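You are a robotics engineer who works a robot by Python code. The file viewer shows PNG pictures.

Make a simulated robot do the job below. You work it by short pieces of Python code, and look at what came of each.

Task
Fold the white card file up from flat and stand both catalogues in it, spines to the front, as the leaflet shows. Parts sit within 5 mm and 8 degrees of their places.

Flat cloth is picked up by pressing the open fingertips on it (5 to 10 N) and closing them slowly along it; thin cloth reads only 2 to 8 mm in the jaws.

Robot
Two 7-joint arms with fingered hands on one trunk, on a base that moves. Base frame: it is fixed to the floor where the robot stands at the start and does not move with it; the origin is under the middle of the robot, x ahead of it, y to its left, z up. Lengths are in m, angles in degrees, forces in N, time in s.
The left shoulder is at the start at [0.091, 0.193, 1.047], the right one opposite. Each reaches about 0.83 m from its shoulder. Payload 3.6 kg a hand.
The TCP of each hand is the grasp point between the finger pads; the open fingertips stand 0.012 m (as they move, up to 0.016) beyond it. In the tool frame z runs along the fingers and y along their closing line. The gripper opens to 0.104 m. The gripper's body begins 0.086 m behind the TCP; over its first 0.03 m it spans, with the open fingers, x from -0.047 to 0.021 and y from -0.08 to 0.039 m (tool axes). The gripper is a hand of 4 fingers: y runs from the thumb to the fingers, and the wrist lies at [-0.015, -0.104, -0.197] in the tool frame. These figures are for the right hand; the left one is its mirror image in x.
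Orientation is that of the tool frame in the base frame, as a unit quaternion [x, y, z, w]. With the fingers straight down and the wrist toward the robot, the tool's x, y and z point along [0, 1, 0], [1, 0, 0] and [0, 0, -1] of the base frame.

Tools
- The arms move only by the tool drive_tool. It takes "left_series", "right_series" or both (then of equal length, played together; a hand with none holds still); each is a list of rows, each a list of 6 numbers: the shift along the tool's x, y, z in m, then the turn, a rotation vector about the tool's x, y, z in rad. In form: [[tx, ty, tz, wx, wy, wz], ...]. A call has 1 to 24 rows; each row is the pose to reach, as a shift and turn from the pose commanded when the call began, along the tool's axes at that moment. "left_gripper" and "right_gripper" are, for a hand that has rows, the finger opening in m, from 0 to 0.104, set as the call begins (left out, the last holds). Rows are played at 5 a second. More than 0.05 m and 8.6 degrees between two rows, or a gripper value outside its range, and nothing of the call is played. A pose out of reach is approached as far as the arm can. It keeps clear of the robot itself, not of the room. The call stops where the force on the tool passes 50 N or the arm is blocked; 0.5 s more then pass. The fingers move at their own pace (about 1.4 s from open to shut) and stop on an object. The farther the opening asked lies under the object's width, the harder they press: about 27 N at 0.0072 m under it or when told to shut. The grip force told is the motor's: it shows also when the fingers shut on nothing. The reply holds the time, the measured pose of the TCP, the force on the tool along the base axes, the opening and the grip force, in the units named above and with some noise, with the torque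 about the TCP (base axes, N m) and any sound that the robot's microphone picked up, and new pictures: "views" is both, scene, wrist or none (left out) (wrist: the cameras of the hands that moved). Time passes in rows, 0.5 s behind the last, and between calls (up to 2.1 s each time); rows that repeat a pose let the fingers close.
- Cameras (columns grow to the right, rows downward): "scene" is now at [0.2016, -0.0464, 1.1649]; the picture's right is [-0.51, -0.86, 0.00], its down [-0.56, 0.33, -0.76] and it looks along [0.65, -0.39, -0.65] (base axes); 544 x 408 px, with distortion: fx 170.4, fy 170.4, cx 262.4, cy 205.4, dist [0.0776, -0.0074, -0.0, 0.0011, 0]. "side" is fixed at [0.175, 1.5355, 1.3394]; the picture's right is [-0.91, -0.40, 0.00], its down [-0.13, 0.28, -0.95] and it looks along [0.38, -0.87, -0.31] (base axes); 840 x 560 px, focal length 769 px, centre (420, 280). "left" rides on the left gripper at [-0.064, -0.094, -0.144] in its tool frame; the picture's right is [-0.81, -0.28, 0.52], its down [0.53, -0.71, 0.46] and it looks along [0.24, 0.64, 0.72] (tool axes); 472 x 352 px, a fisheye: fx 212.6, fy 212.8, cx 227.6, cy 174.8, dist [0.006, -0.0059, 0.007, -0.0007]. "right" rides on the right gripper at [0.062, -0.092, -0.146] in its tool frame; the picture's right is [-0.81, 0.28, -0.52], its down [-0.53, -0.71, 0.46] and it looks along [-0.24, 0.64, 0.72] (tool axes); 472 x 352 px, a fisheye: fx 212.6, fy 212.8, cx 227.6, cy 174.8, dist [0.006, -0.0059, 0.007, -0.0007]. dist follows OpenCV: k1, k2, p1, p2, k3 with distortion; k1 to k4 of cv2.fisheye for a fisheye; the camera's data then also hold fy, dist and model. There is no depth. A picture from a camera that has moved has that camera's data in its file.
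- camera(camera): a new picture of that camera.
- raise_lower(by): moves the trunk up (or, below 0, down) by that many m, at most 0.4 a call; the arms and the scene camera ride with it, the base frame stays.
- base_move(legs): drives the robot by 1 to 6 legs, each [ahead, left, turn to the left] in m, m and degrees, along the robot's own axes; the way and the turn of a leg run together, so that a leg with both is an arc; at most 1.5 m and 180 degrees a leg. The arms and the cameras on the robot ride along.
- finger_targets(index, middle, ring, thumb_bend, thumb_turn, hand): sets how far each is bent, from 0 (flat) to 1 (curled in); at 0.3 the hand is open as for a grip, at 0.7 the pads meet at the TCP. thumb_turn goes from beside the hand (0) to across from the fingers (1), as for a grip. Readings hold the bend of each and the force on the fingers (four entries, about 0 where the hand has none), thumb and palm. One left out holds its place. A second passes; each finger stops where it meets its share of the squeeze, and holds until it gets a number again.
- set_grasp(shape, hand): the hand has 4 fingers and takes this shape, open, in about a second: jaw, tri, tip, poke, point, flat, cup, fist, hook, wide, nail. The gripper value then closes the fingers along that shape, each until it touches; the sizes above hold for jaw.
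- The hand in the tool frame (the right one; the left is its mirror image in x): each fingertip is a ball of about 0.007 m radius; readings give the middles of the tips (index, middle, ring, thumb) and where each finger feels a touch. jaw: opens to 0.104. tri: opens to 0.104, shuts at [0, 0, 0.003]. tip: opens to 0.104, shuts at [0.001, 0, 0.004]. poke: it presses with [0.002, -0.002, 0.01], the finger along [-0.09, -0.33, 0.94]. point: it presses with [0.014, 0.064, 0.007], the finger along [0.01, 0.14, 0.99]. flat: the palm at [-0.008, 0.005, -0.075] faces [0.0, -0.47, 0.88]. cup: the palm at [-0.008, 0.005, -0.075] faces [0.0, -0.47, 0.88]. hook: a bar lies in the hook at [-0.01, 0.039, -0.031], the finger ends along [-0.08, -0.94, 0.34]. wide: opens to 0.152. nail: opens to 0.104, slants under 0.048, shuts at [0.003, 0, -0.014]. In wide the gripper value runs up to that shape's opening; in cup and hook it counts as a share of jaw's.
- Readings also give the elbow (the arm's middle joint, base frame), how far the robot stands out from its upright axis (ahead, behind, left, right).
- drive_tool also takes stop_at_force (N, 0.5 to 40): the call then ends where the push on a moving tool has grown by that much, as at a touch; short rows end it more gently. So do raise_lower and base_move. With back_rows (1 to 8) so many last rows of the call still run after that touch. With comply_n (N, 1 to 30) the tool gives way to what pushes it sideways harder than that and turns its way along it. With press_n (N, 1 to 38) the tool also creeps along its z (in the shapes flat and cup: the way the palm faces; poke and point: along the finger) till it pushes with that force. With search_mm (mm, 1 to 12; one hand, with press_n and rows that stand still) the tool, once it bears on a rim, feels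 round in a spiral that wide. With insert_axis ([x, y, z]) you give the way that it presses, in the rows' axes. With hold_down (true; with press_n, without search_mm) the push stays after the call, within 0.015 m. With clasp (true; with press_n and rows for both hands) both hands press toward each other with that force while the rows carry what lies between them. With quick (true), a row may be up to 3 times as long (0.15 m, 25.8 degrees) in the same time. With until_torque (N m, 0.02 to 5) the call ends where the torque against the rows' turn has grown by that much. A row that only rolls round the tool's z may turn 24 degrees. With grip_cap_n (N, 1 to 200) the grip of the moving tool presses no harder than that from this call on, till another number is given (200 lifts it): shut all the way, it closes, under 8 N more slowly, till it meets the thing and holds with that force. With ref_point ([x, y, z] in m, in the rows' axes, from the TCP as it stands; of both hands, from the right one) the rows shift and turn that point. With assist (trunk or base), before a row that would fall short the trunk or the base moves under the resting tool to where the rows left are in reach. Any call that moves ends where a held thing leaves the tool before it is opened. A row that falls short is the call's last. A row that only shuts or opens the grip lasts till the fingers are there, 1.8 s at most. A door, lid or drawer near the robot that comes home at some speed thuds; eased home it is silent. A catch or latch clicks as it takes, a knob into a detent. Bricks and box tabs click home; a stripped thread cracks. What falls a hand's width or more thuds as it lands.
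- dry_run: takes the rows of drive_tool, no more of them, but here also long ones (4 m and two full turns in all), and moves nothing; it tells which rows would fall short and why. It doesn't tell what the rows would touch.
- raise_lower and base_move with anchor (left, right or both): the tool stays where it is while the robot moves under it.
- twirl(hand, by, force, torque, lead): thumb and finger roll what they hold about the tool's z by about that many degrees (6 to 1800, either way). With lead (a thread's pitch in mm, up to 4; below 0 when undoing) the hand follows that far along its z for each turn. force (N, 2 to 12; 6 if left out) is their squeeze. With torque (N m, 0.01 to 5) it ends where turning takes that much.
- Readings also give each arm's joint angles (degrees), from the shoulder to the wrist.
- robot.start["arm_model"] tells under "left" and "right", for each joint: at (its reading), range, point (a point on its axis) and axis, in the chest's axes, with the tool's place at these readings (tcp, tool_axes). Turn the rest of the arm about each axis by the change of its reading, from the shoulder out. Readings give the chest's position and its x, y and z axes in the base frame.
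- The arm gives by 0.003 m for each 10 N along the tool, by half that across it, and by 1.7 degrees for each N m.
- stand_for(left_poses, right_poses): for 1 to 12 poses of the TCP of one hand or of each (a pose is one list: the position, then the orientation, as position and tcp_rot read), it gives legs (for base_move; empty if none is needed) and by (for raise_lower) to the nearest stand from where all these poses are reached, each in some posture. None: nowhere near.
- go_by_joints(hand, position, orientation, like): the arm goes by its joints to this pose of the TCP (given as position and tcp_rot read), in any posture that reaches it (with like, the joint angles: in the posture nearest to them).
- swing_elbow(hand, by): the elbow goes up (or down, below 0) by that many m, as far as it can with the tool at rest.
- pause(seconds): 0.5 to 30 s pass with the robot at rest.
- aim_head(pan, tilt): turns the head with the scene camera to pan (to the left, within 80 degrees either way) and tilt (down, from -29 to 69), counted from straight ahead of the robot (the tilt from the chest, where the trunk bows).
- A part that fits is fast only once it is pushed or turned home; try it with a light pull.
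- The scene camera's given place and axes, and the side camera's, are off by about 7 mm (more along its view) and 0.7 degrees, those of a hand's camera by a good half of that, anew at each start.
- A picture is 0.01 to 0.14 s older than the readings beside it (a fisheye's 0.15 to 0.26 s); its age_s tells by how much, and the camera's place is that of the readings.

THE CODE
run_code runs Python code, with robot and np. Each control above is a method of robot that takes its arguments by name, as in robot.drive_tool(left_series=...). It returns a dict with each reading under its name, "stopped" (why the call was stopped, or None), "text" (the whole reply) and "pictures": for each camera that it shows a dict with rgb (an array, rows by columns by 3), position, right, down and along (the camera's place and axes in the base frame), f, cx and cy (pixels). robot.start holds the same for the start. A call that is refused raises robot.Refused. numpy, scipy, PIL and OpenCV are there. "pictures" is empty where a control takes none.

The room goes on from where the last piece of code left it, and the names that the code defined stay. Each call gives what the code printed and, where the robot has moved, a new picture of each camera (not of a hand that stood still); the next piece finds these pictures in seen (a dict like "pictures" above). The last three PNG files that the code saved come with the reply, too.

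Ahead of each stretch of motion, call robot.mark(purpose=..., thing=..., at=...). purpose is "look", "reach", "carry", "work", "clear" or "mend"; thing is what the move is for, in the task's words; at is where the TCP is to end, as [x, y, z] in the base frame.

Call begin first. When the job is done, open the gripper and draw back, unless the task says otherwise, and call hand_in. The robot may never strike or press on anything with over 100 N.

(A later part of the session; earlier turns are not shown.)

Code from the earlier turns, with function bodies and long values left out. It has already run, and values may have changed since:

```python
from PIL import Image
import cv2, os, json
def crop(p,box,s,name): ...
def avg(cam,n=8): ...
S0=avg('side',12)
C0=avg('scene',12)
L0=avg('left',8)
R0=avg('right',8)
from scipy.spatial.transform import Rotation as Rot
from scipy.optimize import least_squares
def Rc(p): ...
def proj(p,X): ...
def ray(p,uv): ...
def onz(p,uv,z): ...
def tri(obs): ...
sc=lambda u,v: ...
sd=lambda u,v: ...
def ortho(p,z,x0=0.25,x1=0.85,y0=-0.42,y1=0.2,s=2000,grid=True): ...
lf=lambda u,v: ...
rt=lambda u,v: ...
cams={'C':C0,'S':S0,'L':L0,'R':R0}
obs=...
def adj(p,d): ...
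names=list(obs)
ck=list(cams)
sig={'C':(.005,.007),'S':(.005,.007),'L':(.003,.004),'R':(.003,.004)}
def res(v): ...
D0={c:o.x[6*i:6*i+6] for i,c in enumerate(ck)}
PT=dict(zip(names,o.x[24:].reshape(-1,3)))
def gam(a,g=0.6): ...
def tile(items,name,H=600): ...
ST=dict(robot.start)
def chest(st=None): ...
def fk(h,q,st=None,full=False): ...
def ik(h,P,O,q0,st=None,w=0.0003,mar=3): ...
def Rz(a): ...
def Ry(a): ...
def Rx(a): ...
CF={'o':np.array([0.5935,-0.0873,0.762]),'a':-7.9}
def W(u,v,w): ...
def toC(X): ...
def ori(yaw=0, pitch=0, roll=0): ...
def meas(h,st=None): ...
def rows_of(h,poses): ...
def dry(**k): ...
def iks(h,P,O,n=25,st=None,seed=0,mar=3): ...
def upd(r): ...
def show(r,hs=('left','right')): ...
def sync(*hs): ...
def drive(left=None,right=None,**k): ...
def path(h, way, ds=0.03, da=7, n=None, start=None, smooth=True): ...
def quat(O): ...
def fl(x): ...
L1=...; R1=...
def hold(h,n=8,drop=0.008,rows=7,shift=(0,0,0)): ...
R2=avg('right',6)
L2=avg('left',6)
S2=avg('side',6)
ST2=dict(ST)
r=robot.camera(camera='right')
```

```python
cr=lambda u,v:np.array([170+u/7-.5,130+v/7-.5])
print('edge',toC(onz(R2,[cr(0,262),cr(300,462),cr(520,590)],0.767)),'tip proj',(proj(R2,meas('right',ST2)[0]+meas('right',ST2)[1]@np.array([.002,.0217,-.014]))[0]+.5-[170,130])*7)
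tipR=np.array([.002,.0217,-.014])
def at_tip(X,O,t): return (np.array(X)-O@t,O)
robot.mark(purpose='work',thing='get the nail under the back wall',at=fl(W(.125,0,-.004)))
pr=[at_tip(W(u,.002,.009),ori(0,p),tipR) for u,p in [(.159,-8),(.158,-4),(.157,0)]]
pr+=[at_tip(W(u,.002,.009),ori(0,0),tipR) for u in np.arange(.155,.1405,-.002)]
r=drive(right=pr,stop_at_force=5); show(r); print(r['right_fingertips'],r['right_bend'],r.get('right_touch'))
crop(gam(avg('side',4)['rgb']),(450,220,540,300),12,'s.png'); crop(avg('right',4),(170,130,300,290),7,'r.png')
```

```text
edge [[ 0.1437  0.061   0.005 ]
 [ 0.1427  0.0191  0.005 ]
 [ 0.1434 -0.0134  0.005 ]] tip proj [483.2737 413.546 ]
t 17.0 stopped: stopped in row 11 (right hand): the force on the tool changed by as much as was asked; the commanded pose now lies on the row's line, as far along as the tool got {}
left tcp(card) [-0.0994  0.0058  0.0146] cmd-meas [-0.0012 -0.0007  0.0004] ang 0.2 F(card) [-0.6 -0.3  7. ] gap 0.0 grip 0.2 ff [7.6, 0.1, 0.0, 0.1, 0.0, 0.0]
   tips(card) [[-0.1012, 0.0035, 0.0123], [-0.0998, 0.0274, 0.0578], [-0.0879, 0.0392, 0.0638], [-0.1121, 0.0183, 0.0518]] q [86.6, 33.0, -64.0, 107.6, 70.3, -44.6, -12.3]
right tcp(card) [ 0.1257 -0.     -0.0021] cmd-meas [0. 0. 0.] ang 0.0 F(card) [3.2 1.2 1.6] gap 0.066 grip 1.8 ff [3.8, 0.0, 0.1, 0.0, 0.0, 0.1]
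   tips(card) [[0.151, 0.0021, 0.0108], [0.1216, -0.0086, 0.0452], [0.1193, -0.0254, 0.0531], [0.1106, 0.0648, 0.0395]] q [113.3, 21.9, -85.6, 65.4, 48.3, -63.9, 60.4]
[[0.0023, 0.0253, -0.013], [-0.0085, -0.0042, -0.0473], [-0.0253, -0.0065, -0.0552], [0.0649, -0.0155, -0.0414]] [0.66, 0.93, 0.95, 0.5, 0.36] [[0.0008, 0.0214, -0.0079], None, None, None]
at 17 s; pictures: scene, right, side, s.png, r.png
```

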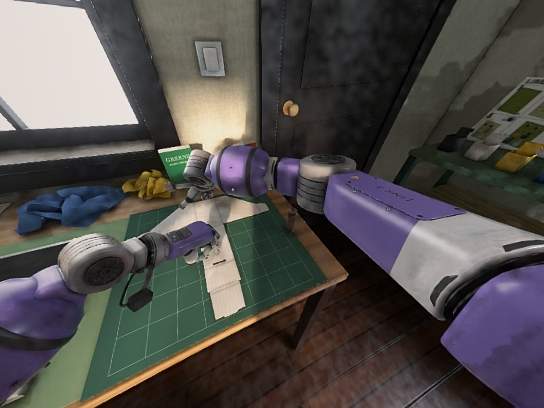

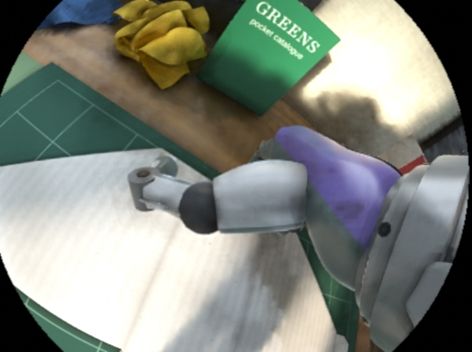

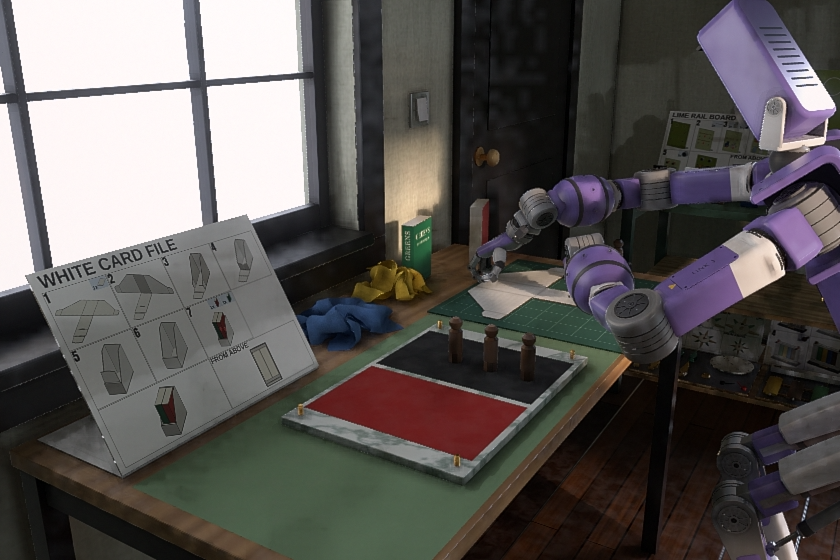

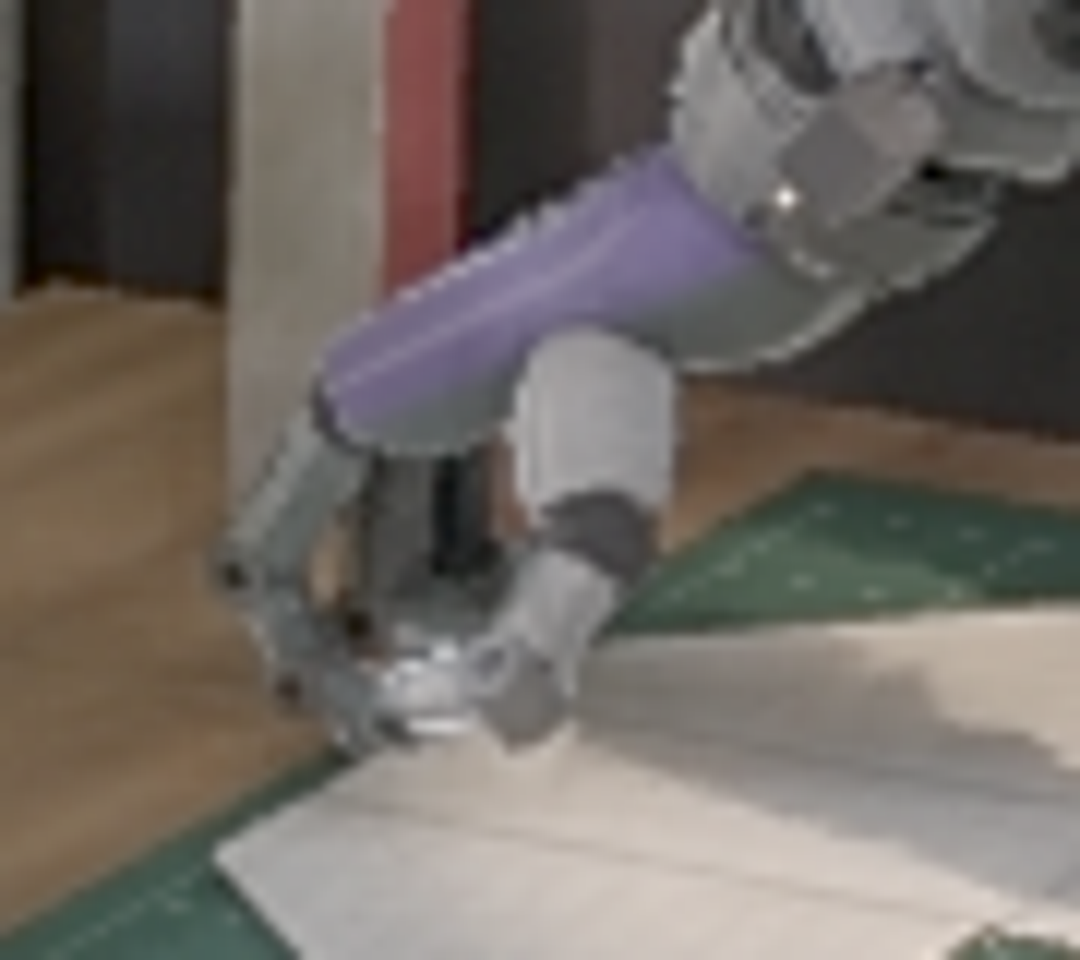

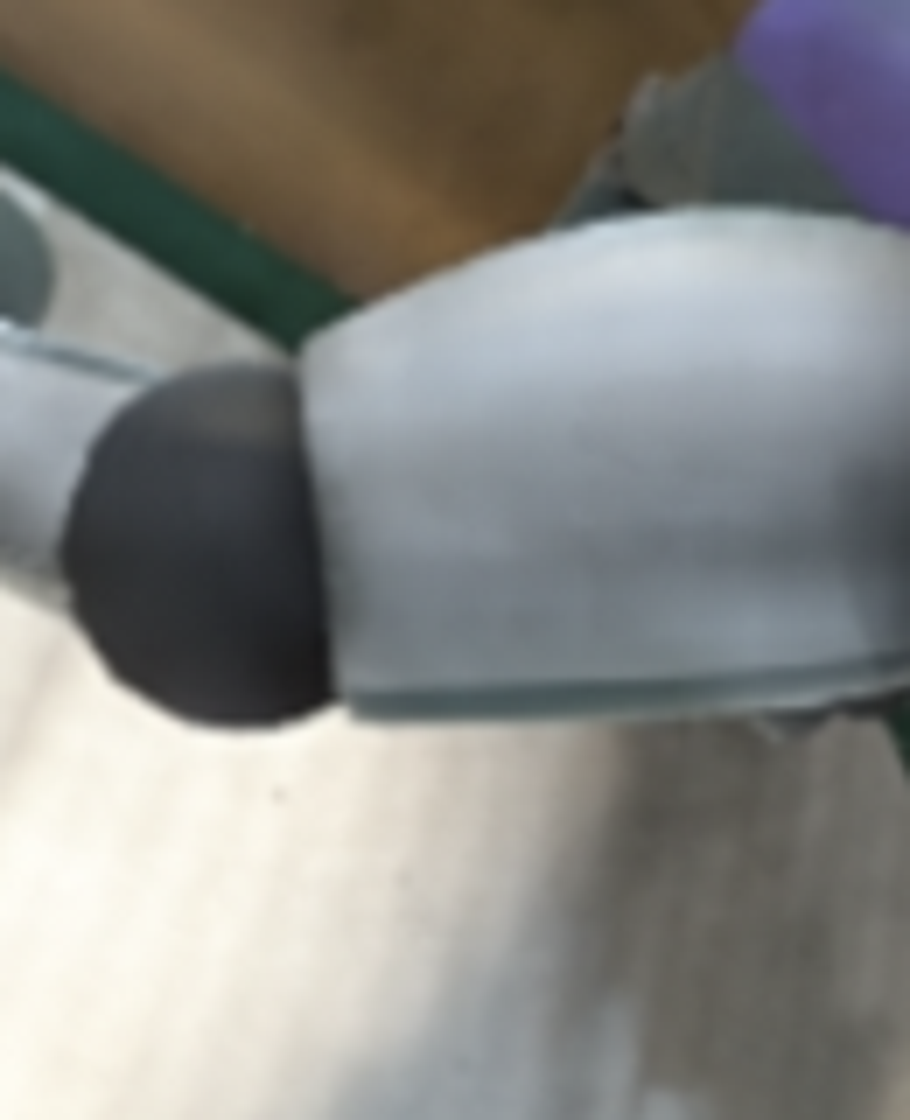

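```python
robot.mark(purpose='work',thing='lift the back wall edge',at=fl(W(.122,0,.006)))
pr=[at_tip(W(u,.002,w),ori(0,p),tipR) for u,w,p in [(.148,.0105,-5),(.148,.0098,-10),(.1475,.0095,-15),(.147,.0095,-15)]]
r=drive(right=pr); show(r); print(r['right_fingertips'][0],r['right_bend'],r.get('right_touch'))
def touch(h,r=None):
    r=r or ST; p,O=meas(h,r); return [None if t is None else toC(p+O@np.array(t)).round(4).tolist() for t in (r.get(h+'_touch') or [])]
print(touch('right',r))
crop(gam(avg('side',4)['rgb']),(450,220,540,300),12,'s.png')
```

```text
t 18.3 stopped: None {}
left tcp(card) [-0.0986  0.0054  0.0134] cmd-meas [-0.0021 -0.0003  0.0016] ang 0.3 F(card) [-0.1 -1.3  8.4] gap 0.0 grip 0.1 ff [8.5, 0.1, 0.1, 0.0, 0.0, 0.1]
   tips(card) [[-0.1003, 0.0031, 0.0111], [-0.0991, 0.0271, 0.0565], [-0.0872, 0.0389, 0.0626], [-0.1114, 0.0179, 0.0506]] q [86.6, 32.9, -64.0, 107.5, 70.3, -44.4, -12.4]
right tcp(card) [ 0.1235 -0.0016  0.0026] cmd-meas [-0.0011  0.0016 -0.001 ] ang 0.7 F(card) [ 7.  -0.   6.8] gap 0.0662 grip 5.5 ff [10.2, 0.1, 0.0, 0.0, 0.1, 0.1]
   tips(card) [[0.1521, 0.0002, 0.0082], [0.1311, -0.0103, 0.0494], [0.1309, -0.0271, 0.0576], [0.1187, 0.0631, 0.0467]] q [115.6, 12.3, -80.7, 42.7, 63.8, -70.0, 40.5]
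[0.0018, 0.0263, -0.0125] [0.66, 0.93, 0.95, 0.5, 0.36] [[0.0021, 0.0279, -0.0068], None, None, None]
[[0.1522, 0.0005, 0.0023], None, None, None]
at 18 s; pictures: scene, right, side, s.png
```

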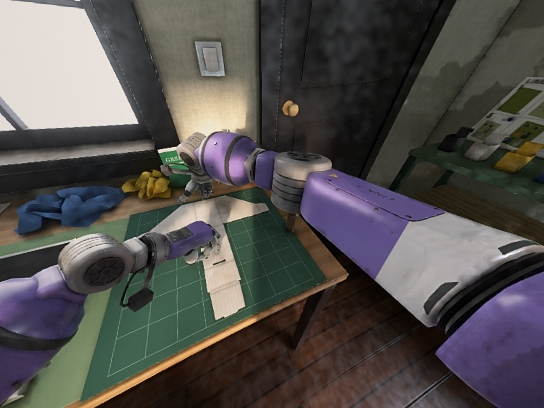

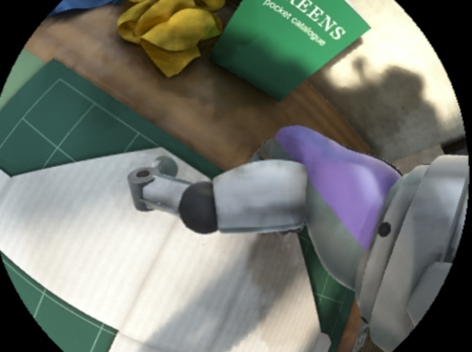

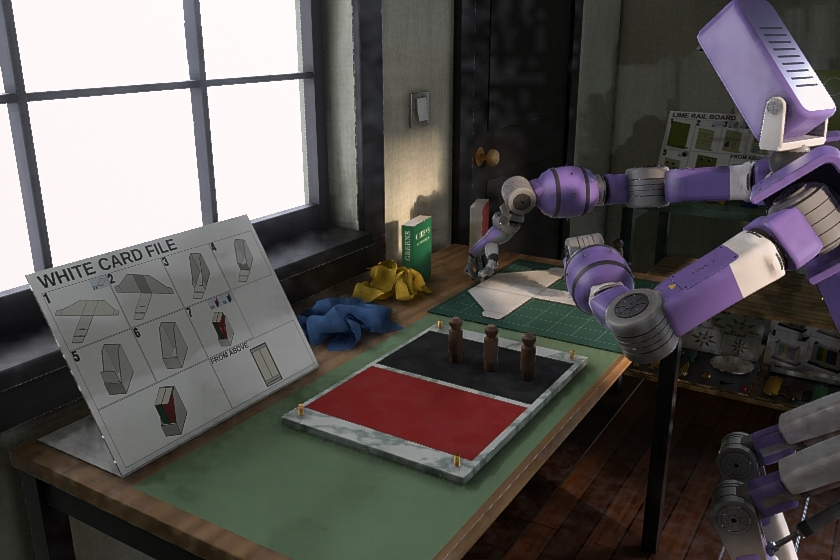

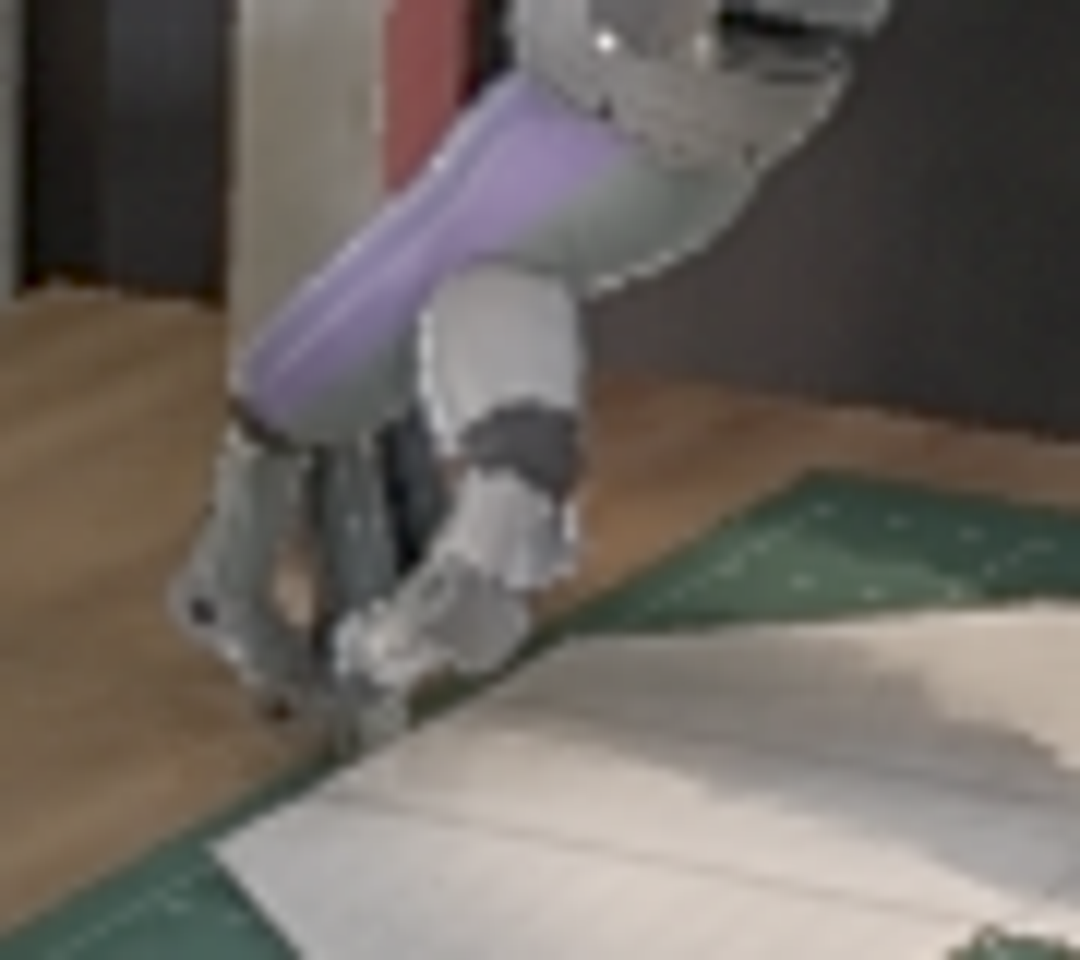

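```python
HW=0.0045  # hinge height in the card frame
def arc_tip(th,rad=0.143,off=(.004,.005)):
    t=np.radians(th); return W(rad*np.cos(t)+off[0],.002,HW+rad*np.sin(t)+off[1])
robot.mark(purpose='work',thing='fold the back wall up',at=fl(W(.12,0,.025)))
pr=[at_tip(arc_tip(th,0.1425),ori(0,-15),tipR) for th in [0.6,1.2,1.8,2.5,3.5,5,6.5,8,9]]
r=drive(right=pr); show(r); print(r['right_fingertips'][0],r['right_bend'],touch('right',r))
crop(gam(avg('side',4)['rgb']),(450,210,620,330),7,'s.png')
```

```text
t 20.6 stopped: None {}
left tcp(card) [-0.099   0.005   0.0137] cmd-meas [-0.0016  0.0001  0.0013] ang 0.2 F(card) [-1.7 -0.8  8.7] gap 0.0 grip 0.0 ff [8.6, 0.0, 0.1, 0.1, 0.1, 0.1]
   tips(card) [[-0.1054, 0.009, 0.0118], [-0.0994, 0.0267, 0.0568], [-0.0875, 0.0386, 0.0628], [-0.1117, 0.0175, 0.0509]] q [86.7, 32.8, -64.0, 107.5, 70.4, -44.7, -12.2]
right tcp(card) [ 0.1198 -0.0013  0.0205] cmd-meas [0.0003 0.0013 0.0034] ang 0.2 F(card) [1.6 0.6 0.2] gap 0.0652 grip 1.0 ff [1.6, 0.1, 0.0, 0.0, 0.0, 0.0]
   tips(card) [[0.1466, 0.0003, 0.0273], [0.128, -0.0099, 0.0673], [0.1278, -0.0267, 0.0755], [0.1154, 0.0635, 0.0645]] q [117.0, 13.5, -79.9, 45.4, 64.1, -73.0, 41.1]
[0.0016, 0.0241, -0.0134] [0.69, 0.93, 0.95, 0.5, 0.36] [[0.1413, -0.0017, 0.0211], None, None, None]
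at 21 s; pictures: scene, right, side, s.png
```

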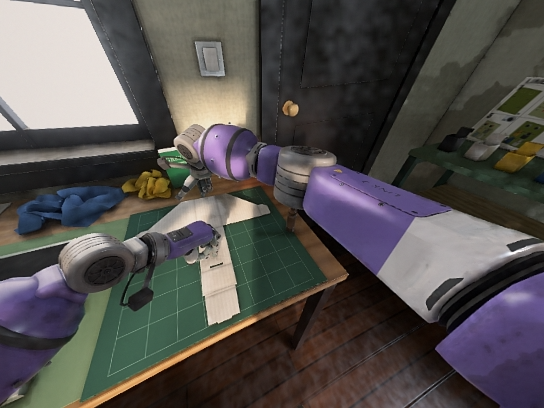

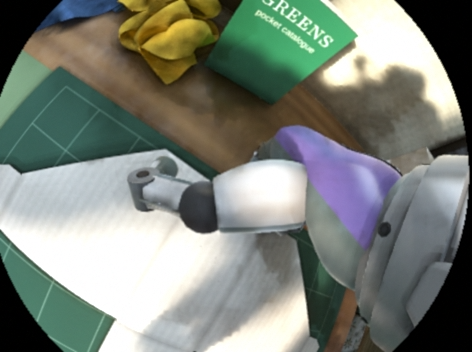

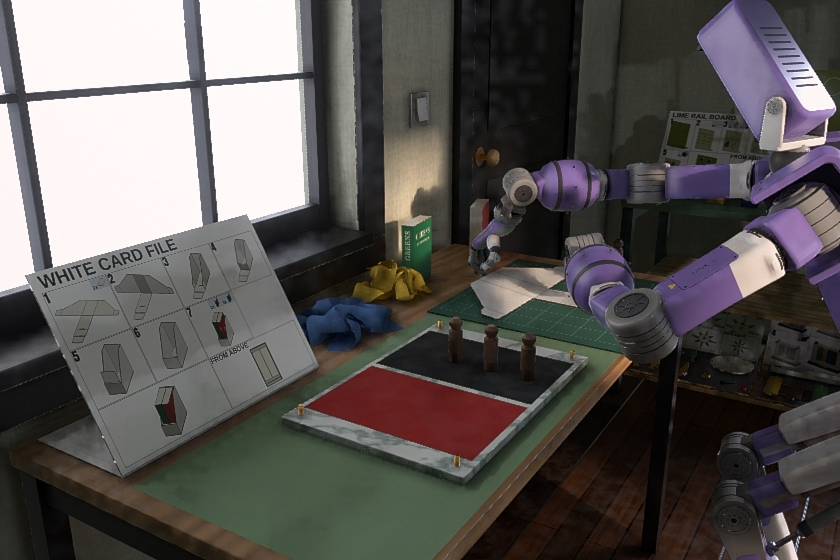

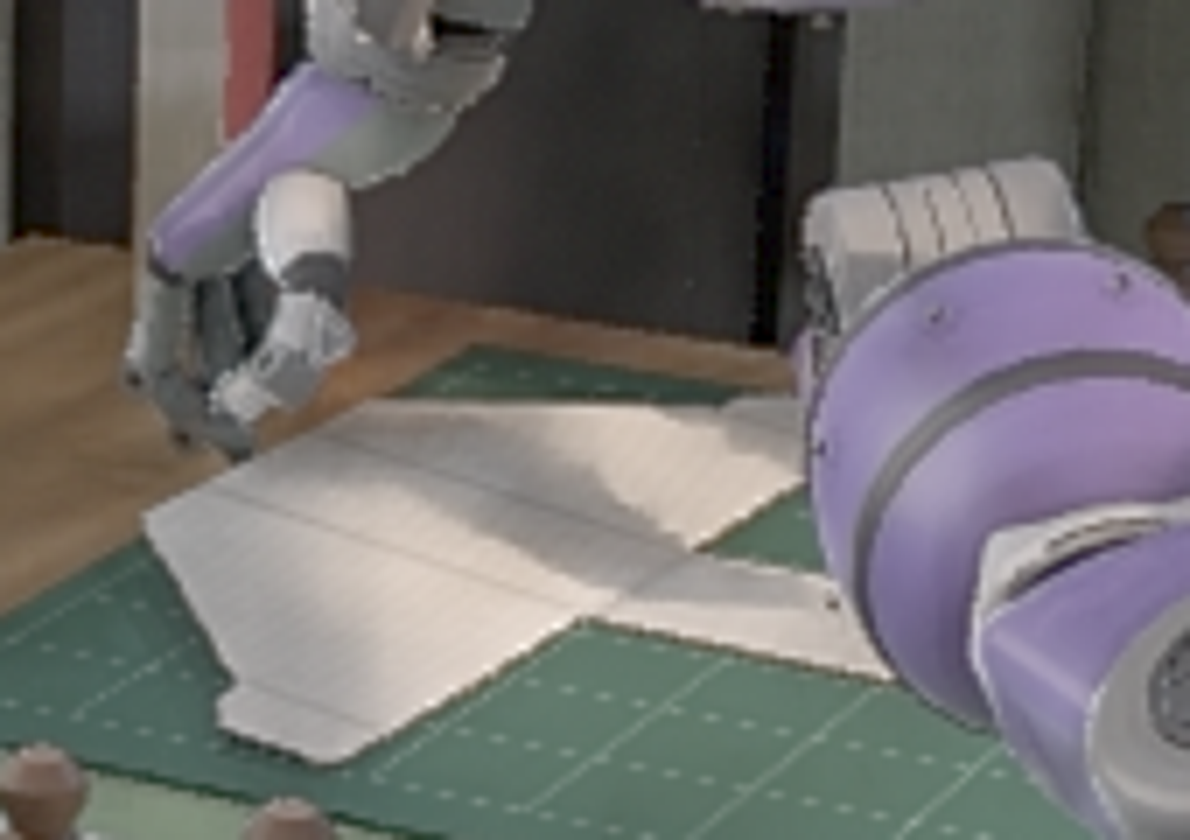

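```python
from scipy.ndimage import map_coordinates
sync('right')
C3=avg('scene',6); R3=avg('right',6); L3=avg('left',6); S3=avg('side',6); ST3=dict(ST)
def adjc(p,d):  # correction in the camera's own axes
    q=dict(p); R=Rc(p); q['position']=p['position']+R.T@d[:3]; R2=Rot.from_rotvec(d[3:6]).as_matrix().T@R
    q['right'],q['down'],q['along']=R2; return q
DC={c:np.r_[Rc(cams[c])@D0[c][:3],Rc(cams[c])@D0[c][3:]] for c in ck}
MAT=np.array([0.5375,-0.080,0.762,-7.6,0.05])
gp=[];gd=[]
for i in range(-4,5):
    for s in np.arange(-3.75,4,0.5):
        gp+=[(i,s),(s,i)]; gd+=[(0,1),(1,0)]
gp=np.array(gp,float); gd=np.array(gd,float)
def matW(g,m): return np.c_[g*m[4],np.zeros(len(g))]@Rz(m[3]).T+m[:3]
def ridges(p,m,w=4):
    X=matW(gp,m); uv=proj(p,X); t=proj(p,matW(gp+gd*.02,m))-uv; t/=np.linalg.norm(t,axis=1,keepdims=True); n=np.c_[-t[:,1],t[:,0]]
    im=p['rgb'].astype(float); H,Wd=im.shape[:2]; ss=np.arange(-w-2,w+2.01,.25); out=[]
    front=(X-p['position'])@p['along']>0.02
    for i in range(len(X)):
        if not(front[i] and 8<uv[i,0]<Wd-8 and 8<uv[i,1]<H-8): continue
        pts=uv[i]+ss[:,None,None]*n[i]+np.arange(-2,2.1)[None,:,None]*t[i]
        pr=np.stack([map_coordinates(im[...,c],[pts[...,1],pts[...,0]],order=1).mean(1) for c in range(3)],1)
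        if not((pr[:,1]>pr[:,0]*1.12).all() and (pr[:,1]>pr[:,2]*1.03).all()): continue
        g=pr.sum(1); d=g[8:-8]-np.maximum(g[:-16],g[16:]); j=d.argmax()
        if d[j]<0.06*np.median(g)+3 or j in(0,len(d)-1): continue
        k=slice(j+2,j+15); ww=np.maximum(g[k]-max(g[j],g[j+16]),0); s0=(ww*ss[k]).sum()/ww.sum()
        out.append((i,uv[i]+s0*n[i],n[i]))
    return out
CAL=[('C',C0),('L',L0),('R',R0),('S',S0),('R',R1),('L',L1),('R',R2),('L',L2),('R',R3),('L',L3)]
v=np.r_[np.concatenate([DC[c] for c in ck]),MAT]
for it,w in enumerate([7,5,3,2]):
    ob=[ridges(adjc(p,v[6*ck.index(c):6*ck.index(c)+6]),v[24:],min(w,3) if c in'SC' else w) for c,p in CAL]
    def res(v,det=False):
        r=[];dd=[]
        for i,c in enumerate(ck): r+=list(v[6*i:6*i+3]/sig[c][0])+list(v[6*i+3:6*i+6]/sig[c][1])
        for (c,p),o in zip(CAL,ob):
            if not o: continue
            q=adjc(p,v[6*ck.index(c):6*ck.index(c)+6]); uv=proj(q,matW(gp[[x[0] for x in o]],v[24:]))
            e=((uv-np.array([x[1] for x in o]))*np.array([x[2] for x in o])).sum(1); r+=list(e/1.0); dd.append((c,len(o),round(np.median(abs(e)),2)))
        r.append((v[28]-.05)/.0001); r.append((v[26]-.764)/.001)
        return dd if det else np.array(r)
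    v=least_squares(res,v,loss='soft_l1',x_scale=np.r_[np.ones(27)*.001,.1,.0001]).x; print(res(v,True))
DC={c:v[6*i:6*i+6] for i,c in enumerate(ck)}; MAT=v[24:]; print(DC,MAT)
```

```text
[('C', 136, np.float64(0.09)), ('L', 100, np.float64(0.16)), ('R', 94, np.float64(0.08)), ('S', 98, np.float64(0.06)), ('R', 17, np.float64(0.24)), ('L', 66, np.float64(0.2)), ('R', 18, np.float64(0.18)), ('L', 60, np.float64(0.13)), ('R', 21, np.float64(0.42)), ('L', 60, np.float64(0.1))]
[('C', 133, np.float64(0.08)), ('L', 110, np.float64(0.18)), ('R', 97, np.float64(0.07)), ('S', 103, np.float64(0.06)), ('R', 26, np.float64(0.21)), ('L', 81, np.float64(0.23)), ('R', 19, np.float64(0.16)), ('L', 80, np.float64(0.25)), ('R', 23, np.float64(0.3)), ('L', 76, np.float64(0.1))]
[('C', 134, np.float64(0.08)), ('L', 126, np.float64(0.18)), ('R', 110, np.float64(0.12)), ('S', 103, np.float64(0.06)), ('R', 30, np.float64(0.21)), ('L', 89, np.float64(0.24)), ('R', 20, np.float64(0.16)), ('L', 89, np.float64(0.29)), ('R', 24, np.float64(0.34)), ('L', 85, np.float64(0.07))]
[('C', 143, np.float64(0.08)), ('L', 138, np.float64(0.18)), ('R', 115, np.float64(0.13)), ('S', 104, np.float64(0.06)), ('R', 32, np.float64(0.22)), ('L', 92, np.float64(0.24)), ('R', 22, np.float64(0.21)), ('L', 92, np.float64(0.29)), ('R', 26, np.float64(0.31)), ('L', 85, np.float64(0.08))]
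{'C': array([-0.0059, -0.002 ,  0.0003, -0.0023, -0.0019, -0.0045]), 'S': array([-0.0014,  0.0012, -0.0005, -0.0018, -0.0003,  0.0022]), 'L': array([-0.0083, -0.0035, -0.0061,  0.0034,  0.0114,  0.0043]), 'R': array([ 0.0003, -0.0055,  0.0023, -0.0023,  0.006 , -0.0032])} [ 0.5433 -0.0791  0.7637 -7.9824  0.05  ]
at 21 s; pictures: none, as the robot has not moved
```

```python
KEY={'scene':'C','side':'S','left':'L','right':'R'}
def cal(p,c): return adjc(p,DC[KEY.get(c,c)])
CA={c:cal(cams[c],c) for c in ck}
for n in names: PT[n]=tri([(CA[c],uv) for c,uv in obs[n].items()])[0]; print(n,PT[n],toC(PT[n]))
p,O=meas('right',ST2); print('tips in R2',(proj(cal(R2,'R'),p+np.array(ST2['right_fingertips'])[[0,3]]@O.T)+.5-[170,130])*7)
def orthoC(p,w,u0,u1,v0,v1,s=4000):
    us=np.arange(u1,u0,-1/s); vs=np.arange(v1,v0,-1/s); U,V=np.meshgrid(us,vs,indexing='ij')
    uv=proj(p,CF['o']+np.c_[U.ravel(),V.ravel(),np.full(U.size,w)]@Rz(CF['a']).T)
    im=cv2.remap(p['rgb'],uv[:,0].reshape(U.shape).astype(np.float32),uv[:,1].reshape(U.shape).astype(np.float32),cv2.INTER_CUBIC)
    for x in np.arange(np.ceil(u0*100)/100,u1,0.01):
        r=int(round((u1-x)*s)); cv2.line(im,(0,r),(12,r),(255,255,0),1); cv2.putText(im,'%d'%round(x*1000),(14,r+4),0,.4,(255,255,0),1)
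    for y in np.arange(np.ceil(v0*100)/100,v1,0.01):
        c=int(round((v1-y)*s)); cv2.line(im,(c,0),(c,12),(255,255,0),1); cv2.putText(im,'%d'%round(y*1000),(c-12,24),0,.4,(255,255,0),1)
    return im
Image.fromarray(orthoC(cal(L1,'L'),.0045,-.27,-.09,-.06,.06,6000)).save('a.png')
Image.fromarray(orthoC(CA['L'],.0045,-.02,.16,-.22,.22,4000)).save('b.png')
```

```text
slot [ 0.4697 -0.0685  0.7666] [-0.1252  0.0016  0.0046]
hingeL [ 0.6034 -0.0481  0.7668] [0.0045 0.0402 0.0048]
hingeR [ 0.5923 -0.1254  0.7671] [ 0.004  -0.0379  0.0051]
topL [ 0.7516 -0.0318  0.7674] [0.1489 0.0767 0.0054]
topR [ 0.7272 -0.1833  0.7693] [ 0.1457 -0.0767  0.0073]
earL [0.628 0.111 0.767] [0.0069 0.2012 0.005 ]
earR [ 0.5737 -0.2853  0.7659] [ 0.0076 -0.1988  0.0039]
frL [ 0.3533 -0.0214  0.7676] [-0.247   0.0323  0.0056]
frR [ 0.345  -0.0823  0.7664] [-0.2468 -0.0292  0.0044]
stepL [ 0.4127 -0.0222  0.7655] [-0.1881  0.0396  0.0035]
stepR [ 0.4014 -0.0976  0.766 ] [-0.1888 -0.0366  0.004 ]
matFL [0.7871 0.1181 0.7624] [0.1635 0.2301 0.0004]
matFR [ 0.7248 -0.3354  0.7618] [ 0.1642 -0.2277 -0.0002]
gTLf [ 0.8861 -0.026   0.906 ] [0.2814 0.1009 0.144 ]
gTRf [ 0.884  -0.1304  0.9079] [ 0.2937 -0.0028  0.1459]
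gTLb [ 0.9132 -0.0257  0.9091] [0.3082 0.105  0.1471]
gTRb [ 0.9101 -0.1301  0.9099] [0.3195 0.0011 0.1479]
gBRf [ 0.886 -0.13   0.761] [ 0.2956 -0.0021 -0.001 ]
gBLf [ 0.8824 -0.0266  0.7622] [0.2778 0.0998 0.0002]
rTLf [ 0.8036 -0.2695  0.9071] [ 0.2331 -0.1516  0.1451]
rTRf [ 0.8184 -0.3694  0.9079] [ 0.2616 -0.2485  0.1459]
rTLb [ 0.8335 -0.2636  0.9073] [ 0.2619 -0.1416  0.1453]
rTRb [ 0.8499 -0.3663  0.9084] [ 0.2924 -0.2412  0.1464]
rBLf [ 0.8049 -0.2704  0.7615] [ 0.2346 -0.1523 -0.0005]
rBRf [ 0.8159 -0.3686  0.7655] [ 0.259  -0.248   0.0035]
tips in R2 [[472.1572 456.4987]
 [370.9494 781.0697]]
at 21 s; pictures: a.png, b.png
```

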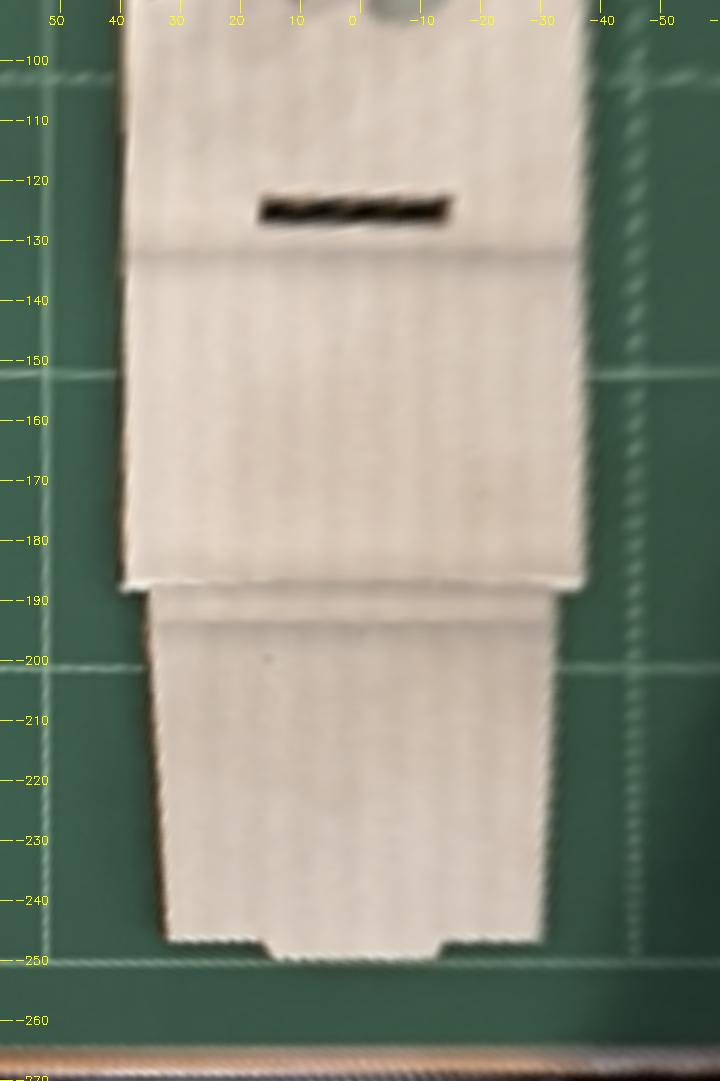

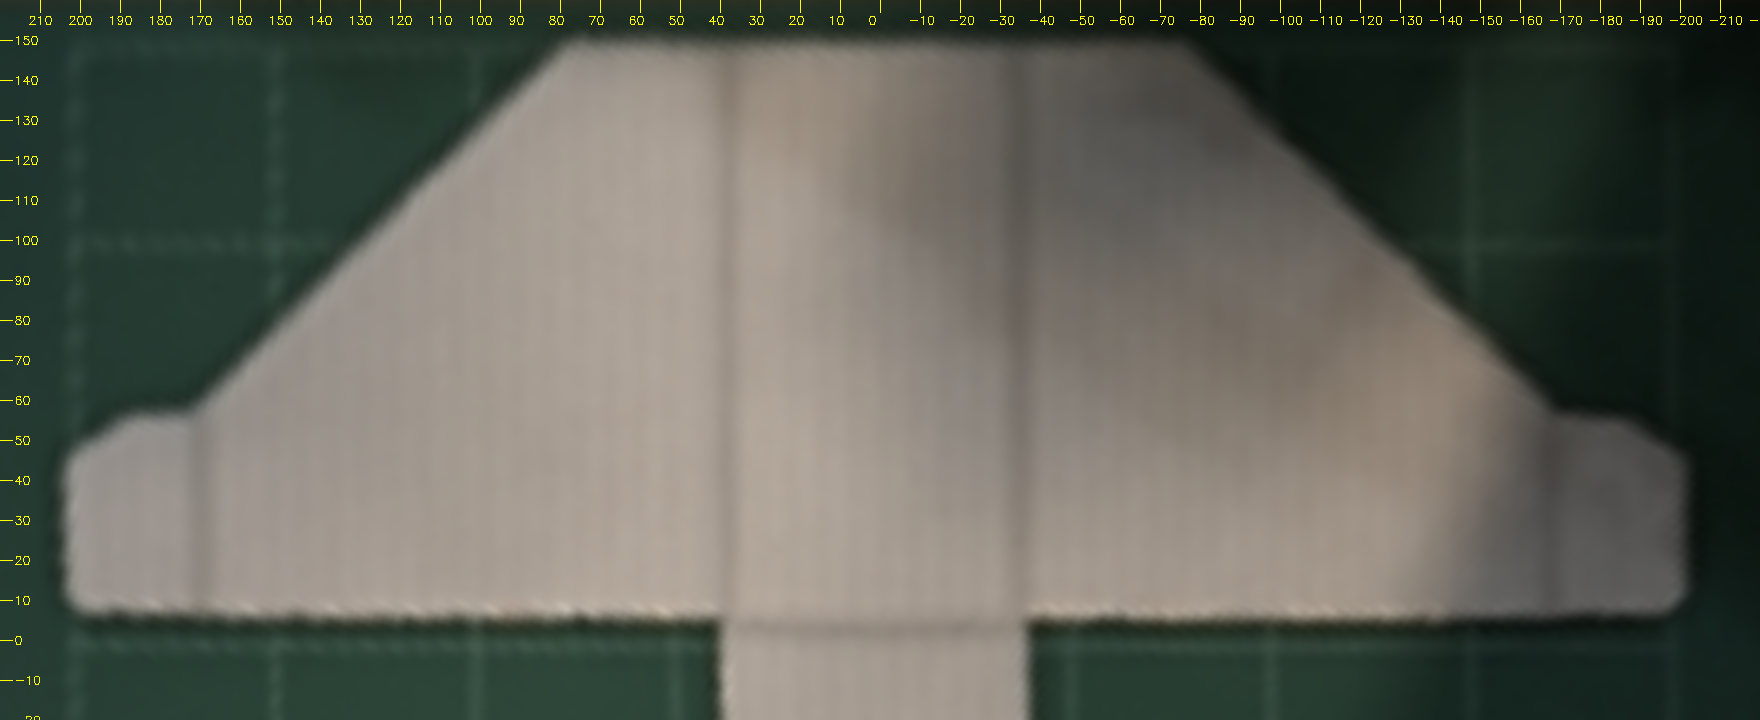

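```python
TH=.0025; ZM=.7638; BL=.1355; BH=.146; SV=.0365; SL=.132; EL=.0335; FH=.0545; RM=.0068; FL=.053
PN=['x','y','yaw','back','sL','sR','eL','eR','front','r1','r2']
def T(R=np.eye(3),t=(0,0,0)):
    M=np.eye(4); M[:3,:3]=R; M[:3,3]=t; return M
def frames(m):
    B=T(Rz(m['yaw']),[m['x'],m['y'],ZM+TH/2]); K=B@T(Ry(-m['back'])); F={'base':B,'back':K}
    for s,n in((1,'L'),(-1,'R')):
        F['s'+n]=K@T(Rx(s*m['s'+n]),[0,s*SV,0]); F['e'+n]=F['s'+n]@T(Rx(s*m['e'+n]),[0,s*SL,0])
    F['front']=B@T(Ry(m['front']),[-BL,0,0]); F['rim']=F['front']@T(Ry(m['r1']),[-FH,0,0]); F['flap']=F['rim']@T(Ry(m['r2']),[-RM,0,0]); return F
POLY={'base':[(0,.0385),(-BL,.0385),(-BL,-.0385),(0,-.0385)],'back':[(0,SV),(BH,SV),(BH,-SV),(0,-SV)],
'front':[(0,.0385),(-FH-.001,.0385),(-FH-.001,-.0385),(0,-.0385)],'rim':[(0,.034),(-RM,.0335),(-RM,-.0335),(0,-.034)],
'flap':[(0,.0335),(-FL,.031),(-FL,.015),(-FL-.003,.013),(-FL-.003,-.013),(-FL,-.015),(-FL,-.031),(0,-.0335)]}
for s,n in((1,'L'),(-1,'R')):
    POLY['s'+n]=[(.0025,0),(.0035,s*SL),(.054,s*SL),(BH,s*.040),(BH,0)]
    POLY['e'+n]=[(.0035,0),(.0035,s*.030),(.007,s*EL),(.043,s*EL),(.053,s*.018),(.053,0)]
def pt(F,n,a,b,c=0): return (F[n]@np.array([a,b,c,1.]))[:3]
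def overlay(p,m,box,s,name=None,g=.7,extra=None):
    im=Image.fromarray(gam(p['rgb'],g)).crop(box); im=np.array(im.resize((int(im.width*s),int(im.height*s)),Image.BICUBIC))
    f=lambda X:((proj(p,X)+.5-box[:2])*s)
    if m:
        F=frames(m)
        for n,pl in POLY.items():
            V=np.array([pt(F,n,a,b) for a,b in pl+pl[:1]]); X=np.vstack([np.linspace(V[i],V[i+1],8) for i in range(len(V)-1)])
            if ((X-p['position'])@p['along']).min()>-.02: cv2.polylines(im,[(f(X)*8).astype(np.int32)],False,(255,40,40),1,cv2.LINE_AA,3)
    if extra is not None:
        for q in f(extra): cv2.circle(im,(int(q[0]),int(q[1])),3,(0,255,255),-1)
    if name: Image.fromarray(im).save(name)
    return im
def fitpts(m,free,ob):
    def mk(v): d=dict(m); d.update(zip(free,map(float,v))); return d
    def res(v):
        F=frames(mk(v)); return np.concatenate([proj(p,pt(F,*loc))[0]-uv for p,loc,uv in ob])
    o=least_squares(res,[m[k] for k in free],x_scale=[.001 if k in'xy' else .5 for k in free],loss='soft_l1'); print('res',o.fun.round(1)); return mk(o.x)
OUT={'base':[0,2],'back':[1],'front':[0,2],'flap':[0,1,3,5,6],'sL':[0,2,3],'sR':[0,2,3],'eL':[0,2,3,4],'eR':[0,2,3,4]}
def fitedge(m,free,ps,panels=None,ws=(6,4,2),green=True):
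    smp=[]
    for n,es in OUT.items():
        if panels and n not in panels: continue
        pl=np.array(POLY[n]); c=pl.mean(0)
        for e in es:
            a,b=pl[e],pl[(e+1)%len(pl)]; L=np.linalg.norm(b-a); k=max(1,int(L/.006)); d=(b-a)/L; nn=np.array([-d[1],d[0]]); nn*=np.sign(nn@(a-c))
            smp+=[(n,a+(b-a)*(i+.5)/k,d,nn) for i in range(k)]
    def mk(v): d=dict(m); d.update(zip(free,map(float,v))); return d
    v=np.array([m[k] for k in free],float); ss=None
    for w in ws:
        F=frames(mk(v)); ob=[]
        for p in ps:
            im=p['rgb'].astype(float); H,Wd=im.shape[:2]; o=[]
            for n,a,d,nn in smp:
                z=TH/2*np.sign((p['position']-pt(F,n,*a))@F[n][:3,2]); X=np.array([pt(F,n,*a,z),pt(F,n,*(a+d*.002),z),pt(F,n,*(a+nn*.002),z)])
                if (X[0]-p['position'])@p['along']<.02: continue
                uv,ut,un=proj(p,X)
                if not(10<uv[0]<Wd-10 and 10<uv[1]<H-10): continue
                t=(ut-uv)/np.linalg.norm(ut-uv); nv=np.array([-t[1],t[0]]); nv*=np.sign(nv@(un-uv))
                ss=np.arange(-w-2,w+2.01,.25); q=uv+ss[:,None,None]*nv+np.arange(-1,1.1)[None,:,None]*t
                pr=np.stack([map_coordinates(im[...,c],[q[...,1],q[...,0]],order=1).mean(1) for c in range(3)],1)
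                g=pr[:,0]+pr[:,2]; dg=g[4:-12]-g[12:-4]; j=dg.argmax()
                if j in(0,len(dg)-1): continue
                i_,o_=pr[j],pr[j+16]
                if i_.sum()<1.35*o_.sum() or i_.max()>1.35*i_.min(): continue
                if green and not o_[1]>o_[0]*1.1: continue
                o.append((n,a,z,uv+ss[j+8]*nv,nv))
            ob.append(o)
        def res(v):
            F=frames(mk(v)); r=[]
            for p,o in zip(ps,ob):
                if o: r+=list(((proj(p,[pt(F,n,*a,z) for n,a,z,_,_ in o])-np.array([x[3] for x in o]))*np.array([x[4] for x in o])).sum(1))
            return np.r_[r,[(x-m[k])*(20 if k in'xy' else .02) for x,k in zip(v,free)]]
        o=least_squares(res,v,x_scale=[.001 if k in'xy' else .5 for k in free],loss='cauchy',f_scale=.7); v=o.x
    print('edges',[len(x) for x in ob],'med',np.median(abs(o.fun)).round(2),{k:round(float(x),4 if k in'xy' else 1) for k,x in zip(free,v)}); return mk(v)
M0=dict(zip(PN,[.5966,-.0867,-7.9,0,0,0,0,0,0,0,0]))
M0=fitedge(M0,['x','y','yaw'],[CA['C'],CA['L'],CA['R'],cal(L1,'L')])
M=dict(M0,back=7,yaw=-11,x=.592,y=-.086)
M=fitedge(M,['x','y','yaw'],[cal(C3,'C')],panels=['base','front','flap'],ws=(6,3))
M=fitedge(M,['x','y','yaw','back','sL','sR'],[cal(C3,'C'),cal(L3,'L'),cal(R3,'R'),cal(S3,'S')])
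overlay(cal(C3,'C'),M,(110,160,310,340),5,'a.png'); overlay(cal(L3,'L'),M,(80,100,472,352),3,'b.png'); overlay(cal(R3,'R'),M,(0,100,400,352),3,'c.png');
```

```text
edges [195, 224, 221, 88] med 0.25 {'x': 0.5966, 'y': -0.0864, 'yaw': -7.9}
edges [69] med 0.07 {'x': 0.5914, 'y': -0.083, 'yaw': -10.5}
edges [144, 73, 79, 105] med 0.25 {'x': 0.5906, 'y': -0.0834, 'yaw': -10.5, 'back': 7.3, 'sL': 0.1, 'sR': 0.2}
at 21 s; pictures: a.png, b.png, c.png
```

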